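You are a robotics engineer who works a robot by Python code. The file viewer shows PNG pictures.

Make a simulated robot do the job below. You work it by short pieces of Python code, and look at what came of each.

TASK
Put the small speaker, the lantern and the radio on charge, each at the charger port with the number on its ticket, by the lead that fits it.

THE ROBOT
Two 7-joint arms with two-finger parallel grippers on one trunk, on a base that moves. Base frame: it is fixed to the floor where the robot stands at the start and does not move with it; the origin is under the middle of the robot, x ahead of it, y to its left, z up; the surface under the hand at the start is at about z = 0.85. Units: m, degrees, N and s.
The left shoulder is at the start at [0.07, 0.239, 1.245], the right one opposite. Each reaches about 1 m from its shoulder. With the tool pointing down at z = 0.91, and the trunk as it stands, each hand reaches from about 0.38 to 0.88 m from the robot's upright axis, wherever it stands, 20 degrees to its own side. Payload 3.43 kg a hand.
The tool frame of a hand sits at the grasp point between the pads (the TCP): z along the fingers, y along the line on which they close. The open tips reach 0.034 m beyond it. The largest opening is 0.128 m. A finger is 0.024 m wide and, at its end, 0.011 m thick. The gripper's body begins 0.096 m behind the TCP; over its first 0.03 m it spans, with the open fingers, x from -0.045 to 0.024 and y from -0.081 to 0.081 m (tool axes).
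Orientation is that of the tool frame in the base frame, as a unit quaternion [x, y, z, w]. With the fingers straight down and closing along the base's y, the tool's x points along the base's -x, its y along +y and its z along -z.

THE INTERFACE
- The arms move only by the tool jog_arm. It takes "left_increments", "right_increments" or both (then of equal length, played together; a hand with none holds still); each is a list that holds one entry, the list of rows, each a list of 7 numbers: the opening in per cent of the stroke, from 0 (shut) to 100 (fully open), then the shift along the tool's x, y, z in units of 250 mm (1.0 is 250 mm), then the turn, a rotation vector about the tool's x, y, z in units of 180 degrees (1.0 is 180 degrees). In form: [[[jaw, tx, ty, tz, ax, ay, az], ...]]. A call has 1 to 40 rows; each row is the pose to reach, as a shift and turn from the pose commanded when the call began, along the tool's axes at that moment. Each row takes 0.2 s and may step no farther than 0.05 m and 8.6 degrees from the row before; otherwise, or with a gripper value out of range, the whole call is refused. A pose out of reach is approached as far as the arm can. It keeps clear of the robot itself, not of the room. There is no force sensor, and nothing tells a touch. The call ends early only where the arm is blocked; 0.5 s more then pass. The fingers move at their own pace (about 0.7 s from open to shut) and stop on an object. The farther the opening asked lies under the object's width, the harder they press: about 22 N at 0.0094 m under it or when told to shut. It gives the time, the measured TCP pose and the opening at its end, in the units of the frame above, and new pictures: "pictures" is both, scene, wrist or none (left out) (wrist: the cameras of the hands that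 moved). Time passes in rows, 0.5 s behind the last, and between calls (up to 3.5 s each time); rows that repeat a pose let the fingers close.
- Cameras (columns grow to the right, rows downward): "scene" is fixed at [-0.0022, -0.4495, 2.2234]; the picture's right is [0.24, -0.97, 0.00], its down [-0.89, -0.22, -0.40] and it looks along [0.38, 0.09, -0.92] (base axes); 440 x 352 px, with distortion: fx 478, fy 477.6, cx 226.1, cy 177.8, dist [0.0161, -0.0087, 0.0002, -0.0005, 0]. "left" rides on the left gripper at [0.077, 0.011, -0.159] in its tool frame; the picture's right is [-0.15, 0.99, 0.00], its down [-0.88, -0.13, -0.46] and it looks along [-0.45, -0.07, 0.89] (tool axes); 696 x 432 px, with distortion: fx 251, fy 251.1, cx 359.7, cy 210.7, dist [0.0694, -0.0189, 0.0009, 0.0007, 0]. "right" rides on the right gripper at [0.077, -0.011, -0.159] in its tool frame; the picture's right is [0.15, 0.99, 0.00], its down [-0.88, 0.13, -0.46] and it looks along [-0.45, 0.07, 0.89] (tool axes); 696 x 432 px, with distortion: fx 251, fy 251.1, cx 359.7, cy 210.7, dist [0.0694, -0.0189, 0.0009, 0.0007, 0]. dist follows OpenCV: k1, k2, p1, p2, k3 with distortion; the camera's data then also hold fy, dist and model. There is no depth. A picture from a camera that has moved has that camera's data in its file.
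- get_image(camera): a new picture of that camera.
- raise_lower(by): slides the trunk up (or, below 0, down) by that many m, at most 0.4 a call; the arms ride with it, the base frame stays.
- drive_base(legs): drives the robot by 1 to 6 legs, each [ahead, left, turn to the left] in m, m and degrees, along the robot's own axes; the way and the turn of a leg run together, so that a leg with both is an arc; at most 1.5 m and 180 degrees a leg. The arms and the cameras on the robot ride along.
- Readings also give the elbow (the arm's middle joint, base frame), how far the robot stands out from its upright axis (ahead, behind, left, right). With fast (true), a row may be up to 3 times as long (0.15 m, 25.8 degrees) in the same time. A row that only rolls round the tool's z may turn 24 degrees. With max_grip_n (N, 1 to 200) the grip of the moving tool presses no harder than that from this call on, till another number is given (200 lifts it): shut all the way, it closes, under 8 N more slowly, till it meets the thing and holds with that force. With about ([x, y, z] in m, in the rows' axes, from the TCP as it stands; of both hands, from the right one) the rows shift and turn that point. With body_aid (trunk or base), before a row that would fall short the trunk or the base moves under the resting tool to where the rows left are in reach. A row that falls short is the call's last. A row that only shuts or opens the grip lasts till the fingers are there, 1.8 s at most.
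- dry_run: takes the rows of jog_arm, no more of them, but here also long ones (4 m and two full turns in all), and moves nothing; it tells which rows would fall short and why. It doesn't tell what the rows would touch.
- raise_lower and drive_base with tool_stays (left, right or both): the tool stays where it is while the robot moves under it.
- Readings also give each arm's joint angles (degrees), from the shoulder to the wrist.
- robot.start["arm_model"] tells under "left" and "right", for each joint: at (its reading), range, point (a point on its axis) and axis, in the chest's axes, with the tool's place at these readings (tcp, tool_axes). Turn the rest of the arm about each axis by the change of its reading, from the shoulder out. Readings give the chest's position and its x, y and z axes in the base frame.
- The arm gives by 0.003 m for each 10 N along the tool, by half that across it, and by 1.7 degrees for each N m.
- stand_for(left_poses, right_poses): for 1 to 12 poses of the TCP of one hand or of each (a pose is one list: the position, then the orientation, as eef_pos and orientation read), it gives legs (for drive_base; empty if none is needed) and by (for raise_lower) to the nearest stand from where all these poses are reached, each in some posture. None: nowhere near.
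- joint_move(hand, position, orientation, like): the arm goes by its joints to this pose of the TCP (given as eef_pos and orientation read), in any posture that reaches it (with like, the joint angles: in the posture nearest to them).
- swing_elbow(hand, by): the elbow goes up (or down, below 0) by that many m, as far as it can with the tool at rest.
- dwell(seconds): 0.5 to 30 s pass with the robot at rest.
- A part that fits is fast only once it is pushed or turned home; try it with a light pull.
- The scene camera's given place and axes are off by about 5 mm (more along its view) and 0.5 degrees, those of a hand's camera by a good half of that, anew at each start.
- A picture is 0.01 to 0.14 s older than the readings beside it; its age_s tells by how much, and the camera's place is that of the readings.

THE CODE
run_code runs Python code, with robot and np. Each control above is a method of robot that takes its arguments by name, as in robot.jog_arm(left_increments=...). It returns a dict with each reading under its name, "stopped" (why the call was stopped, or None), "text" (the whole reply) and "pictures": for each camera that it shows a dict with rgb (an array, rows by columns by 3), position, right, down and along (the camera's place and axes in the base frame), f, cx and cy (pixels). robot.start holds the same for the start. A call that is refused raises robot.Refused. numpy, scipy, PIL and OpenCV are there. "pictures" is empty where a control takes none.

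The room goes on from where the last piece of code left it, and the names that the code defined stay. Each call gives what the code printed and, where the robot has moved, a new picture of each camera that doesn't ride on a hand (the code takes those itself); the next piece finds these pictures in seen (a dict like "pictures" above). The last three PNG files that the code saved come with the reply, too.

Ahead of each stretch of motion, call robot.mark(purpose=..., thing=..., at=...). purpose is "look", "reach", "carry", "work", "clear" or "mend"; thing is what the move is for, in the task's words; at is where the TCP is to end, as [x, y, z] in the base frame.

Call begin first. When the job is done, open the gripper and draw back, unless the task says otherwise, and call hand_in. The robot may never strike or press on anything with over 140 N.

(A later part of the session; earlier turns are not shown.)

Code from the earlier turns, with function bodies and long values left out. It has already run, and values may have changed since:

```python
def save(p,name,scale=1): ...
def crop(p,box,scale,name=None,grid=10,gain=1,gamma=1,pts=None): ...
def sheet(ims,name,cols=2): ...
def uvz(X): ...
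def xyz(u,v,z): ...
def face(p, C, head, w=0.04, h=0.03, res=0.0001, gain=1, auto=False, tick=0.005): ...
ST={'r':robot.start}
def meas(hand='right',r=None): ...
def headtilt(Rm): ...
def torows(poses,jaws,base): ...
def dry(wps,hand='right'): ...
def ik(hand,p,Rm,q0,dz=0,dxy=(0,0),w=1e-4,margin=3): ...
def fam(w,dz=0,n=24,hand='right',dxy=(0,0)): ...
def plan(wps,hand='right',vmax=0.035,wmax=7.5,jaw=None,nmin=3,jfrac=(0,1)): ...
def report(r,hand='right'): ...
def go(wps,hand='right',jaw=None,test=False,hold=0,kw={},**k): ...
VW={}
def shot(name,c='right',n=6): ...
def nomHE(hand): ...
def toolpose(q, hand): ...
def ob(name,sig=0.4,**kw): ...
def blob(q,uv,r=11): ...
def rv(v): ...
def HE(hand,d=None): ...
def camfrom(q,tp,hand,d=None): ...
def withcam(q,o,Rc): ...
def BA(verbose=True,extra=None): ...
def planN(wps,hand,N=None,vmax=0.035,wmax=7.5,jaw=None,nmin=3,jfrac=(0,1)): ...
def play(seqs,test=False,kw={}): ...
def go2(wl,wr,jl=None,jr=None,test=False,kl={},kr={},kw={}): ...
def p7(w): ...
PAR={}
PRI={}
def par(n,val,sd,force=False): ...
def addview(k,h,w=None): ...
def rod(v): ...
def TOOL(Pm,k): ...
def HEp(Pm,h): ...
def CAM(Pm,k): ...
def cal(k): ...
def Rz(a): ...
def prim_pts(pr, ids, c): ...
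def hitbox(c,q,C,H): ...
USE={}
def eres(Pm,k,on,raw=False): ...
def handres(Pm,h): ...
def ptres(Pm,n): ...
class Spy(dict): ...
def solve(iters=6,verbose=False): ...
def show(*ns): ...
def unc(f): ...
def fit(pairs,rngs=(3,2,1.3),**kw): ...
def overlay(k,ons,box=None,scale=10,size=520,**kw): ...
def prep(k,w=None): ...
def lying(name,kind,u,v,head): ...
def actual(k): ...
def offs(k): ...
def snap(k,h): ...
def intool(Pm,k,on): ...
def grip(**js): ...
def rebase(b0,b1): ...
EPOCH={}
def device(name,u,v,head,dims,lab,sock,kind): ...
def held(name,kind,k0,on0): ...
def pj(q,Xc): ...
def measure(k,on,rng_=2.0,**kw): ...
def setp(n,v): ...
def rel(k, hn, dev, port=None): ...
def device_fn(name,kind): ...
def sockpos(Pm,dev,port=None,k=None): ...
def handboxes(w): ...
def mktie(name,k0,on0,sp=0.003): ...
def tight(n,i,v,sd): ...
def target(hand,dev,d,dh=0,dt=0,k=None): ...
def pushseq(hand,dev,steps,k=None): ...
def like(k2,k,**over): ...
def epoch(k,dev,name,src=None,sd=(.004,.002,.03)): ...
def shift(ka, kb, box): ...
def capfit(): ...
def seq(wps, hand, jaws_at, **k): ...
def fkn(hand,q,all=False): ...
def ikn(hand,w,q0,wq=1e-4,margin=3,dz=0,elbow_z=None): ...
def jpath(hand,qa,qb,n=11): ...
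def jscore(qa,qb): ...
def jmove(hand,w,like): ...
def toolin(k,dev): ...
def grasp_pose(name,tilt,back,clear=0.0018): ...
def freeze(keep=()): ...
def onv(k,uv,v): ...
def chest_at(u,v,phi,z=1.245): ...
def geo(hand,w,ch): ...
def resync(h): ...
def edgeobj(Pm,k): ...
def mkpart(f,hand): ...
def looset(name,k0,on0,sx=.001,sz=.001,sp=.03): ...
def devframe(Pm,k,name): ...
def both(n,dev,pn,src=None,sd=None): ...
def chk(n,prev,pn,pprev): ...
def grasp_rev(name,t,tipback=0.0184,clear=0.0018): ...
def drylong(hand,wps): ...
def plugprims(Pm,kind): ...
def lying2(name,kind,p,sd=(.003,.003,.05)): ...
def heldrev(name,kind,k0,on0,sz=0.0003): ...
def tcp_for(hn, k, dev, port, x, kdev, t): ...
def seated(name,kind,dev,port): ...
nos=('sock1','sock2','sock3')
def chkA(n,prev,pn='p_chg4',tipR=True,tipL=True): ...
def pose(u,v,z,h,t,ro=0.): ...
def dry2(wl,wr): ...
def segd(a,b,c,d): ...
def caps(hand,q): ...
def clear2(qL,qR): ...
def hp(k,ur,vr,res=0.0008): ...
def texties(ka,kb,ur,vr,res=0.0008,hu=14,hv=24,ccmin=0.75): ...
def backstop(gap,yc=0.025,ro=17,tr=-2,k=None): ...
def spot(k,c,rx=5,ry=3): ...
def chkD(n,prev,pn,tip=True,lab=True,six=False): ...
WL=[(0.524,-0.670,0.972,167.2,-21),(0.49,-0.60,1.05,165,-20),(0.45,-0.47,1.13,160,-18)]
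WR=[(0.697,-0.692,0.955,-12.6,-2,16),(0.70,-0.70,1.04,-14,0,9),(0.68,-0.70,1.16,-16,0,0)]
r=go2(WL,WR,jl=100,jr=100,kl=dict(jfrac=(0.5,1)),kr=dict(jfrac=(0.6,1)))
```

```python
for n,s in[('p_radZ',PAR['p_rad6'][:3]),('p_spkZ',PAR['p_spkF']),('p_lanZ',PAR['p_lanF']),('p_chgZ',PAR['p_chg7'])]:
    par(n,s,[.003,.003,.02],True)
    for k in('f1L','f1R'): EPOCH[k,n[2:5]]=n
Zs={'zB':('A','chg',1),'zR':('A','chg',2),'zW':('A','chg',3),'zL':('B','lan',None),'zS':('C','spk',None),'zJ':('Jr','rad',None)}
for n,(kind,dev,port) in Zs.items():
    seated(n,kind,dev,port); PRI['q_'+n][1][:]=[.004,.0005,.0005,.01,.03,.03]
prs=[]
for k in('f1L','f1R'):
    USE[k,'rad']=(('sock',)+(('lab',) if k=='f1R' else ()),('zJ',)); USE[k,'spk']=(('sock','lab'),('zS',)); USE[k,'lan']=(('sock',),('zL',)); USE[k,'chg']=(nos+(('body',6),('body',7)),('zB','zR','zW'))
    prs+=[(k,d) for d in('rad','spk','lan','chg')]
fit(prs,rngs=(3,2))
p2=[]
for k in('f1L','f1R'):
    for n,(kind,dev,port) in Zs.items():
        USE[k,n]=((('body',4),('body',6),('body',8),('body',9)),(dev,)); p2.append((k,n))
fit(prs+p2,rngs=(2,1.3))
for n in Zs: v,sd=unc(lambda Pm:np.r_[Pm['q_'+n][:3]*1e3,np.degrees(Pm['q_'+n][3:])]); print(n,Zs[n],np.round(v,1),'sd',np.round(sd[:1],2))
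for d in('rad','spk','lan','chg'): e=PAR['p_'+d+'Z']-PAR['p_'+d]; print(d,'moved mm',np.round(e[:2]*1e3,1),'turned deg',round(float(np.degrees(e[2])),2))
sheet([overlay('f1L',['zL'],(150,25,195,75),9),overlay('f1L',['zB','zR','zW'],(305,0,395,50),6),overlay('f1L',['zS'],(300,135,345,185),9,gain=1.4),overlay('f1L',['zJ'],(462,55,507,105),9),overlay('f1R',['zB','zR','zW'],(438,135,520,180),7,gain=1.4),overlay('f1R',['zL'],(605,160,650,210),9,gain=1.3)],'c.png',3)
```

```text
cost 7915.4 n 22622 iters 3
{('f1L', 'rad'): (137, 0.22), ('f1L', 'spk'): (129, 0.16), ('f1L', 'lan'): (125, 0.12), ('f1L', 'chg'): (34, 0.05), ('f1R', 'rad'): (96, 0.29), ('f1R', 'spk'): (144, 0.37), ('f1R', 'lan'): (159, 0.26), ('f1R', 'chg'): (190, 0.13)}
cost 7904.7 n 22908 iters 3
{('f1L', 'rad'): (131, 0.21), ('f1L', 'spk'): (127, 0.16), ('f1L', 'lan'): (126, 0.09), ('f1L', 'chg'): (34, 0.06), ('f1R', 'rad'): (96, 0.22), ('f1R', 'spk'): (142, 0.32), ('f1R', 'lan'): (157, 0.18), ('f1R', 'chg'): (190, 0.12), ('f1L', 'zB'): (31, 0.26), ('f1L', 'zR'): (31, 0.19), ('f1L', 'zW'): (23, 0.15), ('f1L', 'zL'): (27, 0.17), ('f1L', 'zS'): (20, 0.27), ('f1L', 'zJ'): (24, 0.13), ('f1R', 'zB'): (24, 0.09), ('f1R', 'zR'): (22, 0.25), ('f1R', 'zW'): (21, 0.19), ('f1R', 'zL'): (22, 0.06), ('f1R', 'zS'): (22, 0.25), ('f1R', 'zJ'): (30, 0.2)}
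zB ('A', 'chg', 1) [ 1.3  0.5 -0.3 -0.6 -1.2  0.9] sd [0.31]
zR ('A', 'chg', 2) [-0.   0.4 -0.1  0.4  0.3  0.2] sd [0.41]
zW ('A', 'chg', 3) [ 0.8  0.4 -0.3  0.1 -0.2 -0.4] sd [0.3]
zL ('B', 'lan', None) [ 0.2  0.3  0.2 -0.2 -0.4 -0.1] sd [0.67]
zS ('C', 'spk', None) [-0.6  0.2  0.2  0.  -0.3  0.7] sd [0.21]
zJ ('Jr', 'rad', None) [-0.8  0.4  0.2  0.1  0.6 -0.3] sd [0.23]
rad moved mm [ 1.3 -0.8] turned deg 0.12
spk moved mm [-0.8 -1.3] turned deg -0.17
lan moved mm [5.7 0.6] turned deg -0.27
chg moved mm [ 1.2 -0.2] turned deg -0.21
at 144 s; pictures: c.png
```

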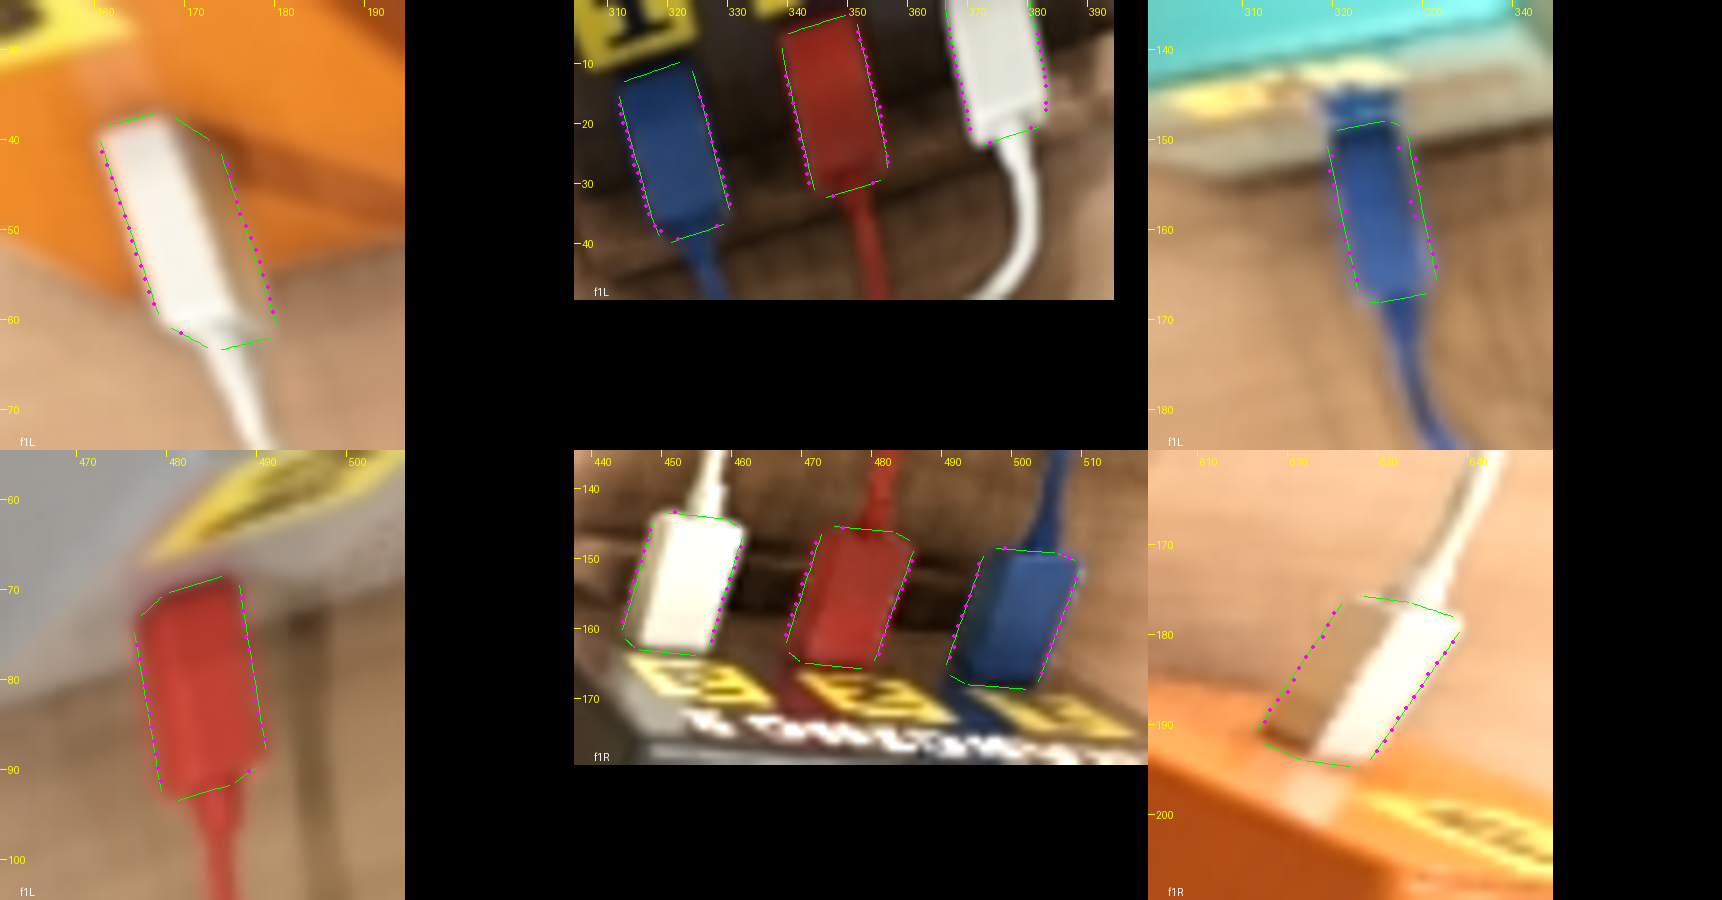

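```python
p3=[]
for k in('e1R','e3R','e6R'):
    for n in('zB','zR','zW'): USE[k,n]=((),('chg',)); p3.append((k,n))
fit(p3,rngs=(2,1.3))
for n in('zB','zR','zW'): v,sd=unc(lambda Pm:np.r_[Pm['q_'+n][:3]*1e3,np.degrees(Pm['q_'+n][3:])]); print(n,np.round(v,1),'sd',np.round(sd[:1],2))
sheet([overlay('e6R',['zB','zR','zW'],(465,175,585,245),8,gain=1.6),crop(VW['e6R'],(465,175,585,245),8,gain=1.6)],'c.png')
```

```text
cost 8002.1 n 23237 iters 4
{('e1R', 'zB'): (36, 0.06), ('e1R', 'zR'): (37, 0.23), ('e1R', 'zW'): (38, 0.12), ('e3R', 'zB'): (35, 0.07), ('e3R', 'zR'): (36, 0.3), ('e3R', 'zW'): (38, 0.1), ('e6R', 'zB'): (35, 0.06), ('e6R', 'zR'): (36, 0.26), ('e6R', 'zW'): (38, 0.14)}
zB [ 0.9  0.4  0.1 -0.9 -0.5  0.8] sd [0.13]
zR [ 1.   0.5 -0.2 -1.   0.2  0.3] sd [0.16]
zW [ 0.6  0.3 -0.2  2.2 -0.4 -0.4] sd [0.11]
at 144 s; pictures: c.png
```

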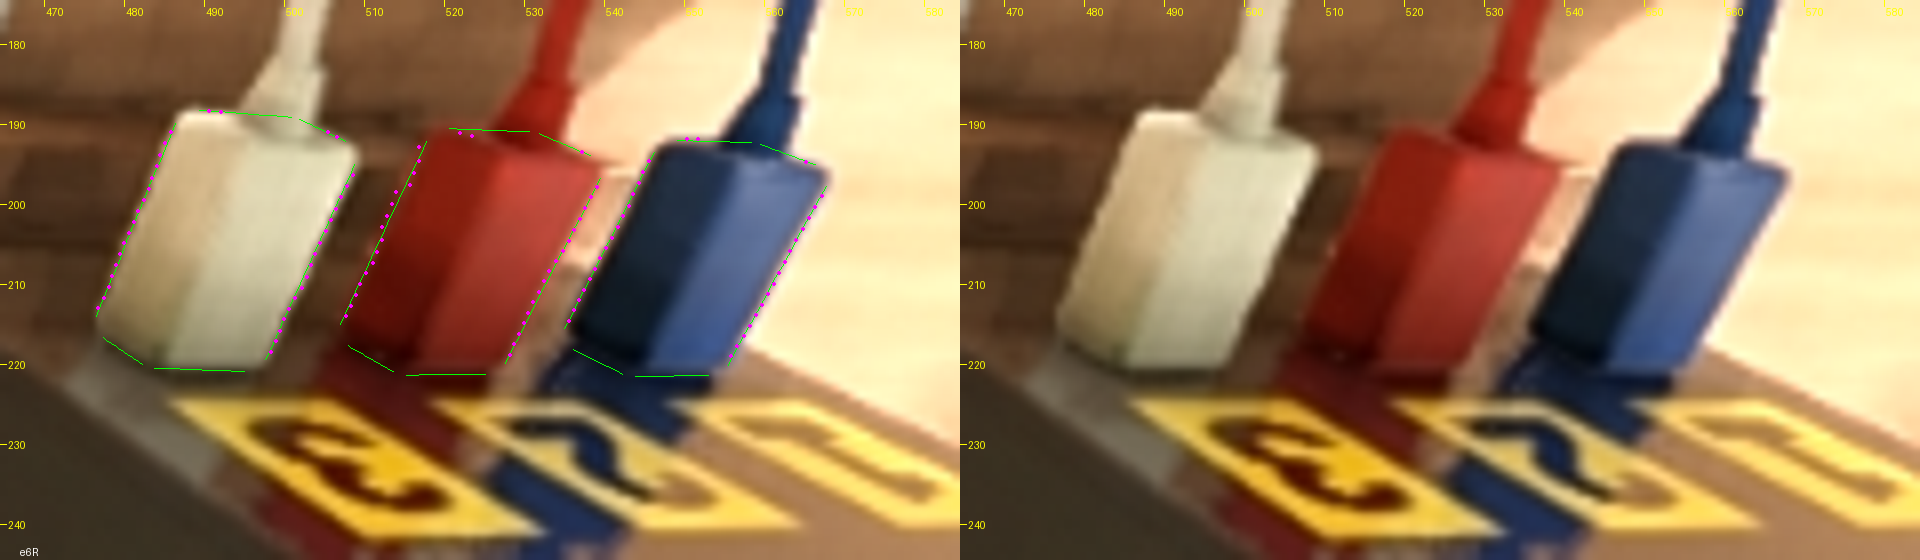

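Request:
hand_in()

```text
Handed in.
```

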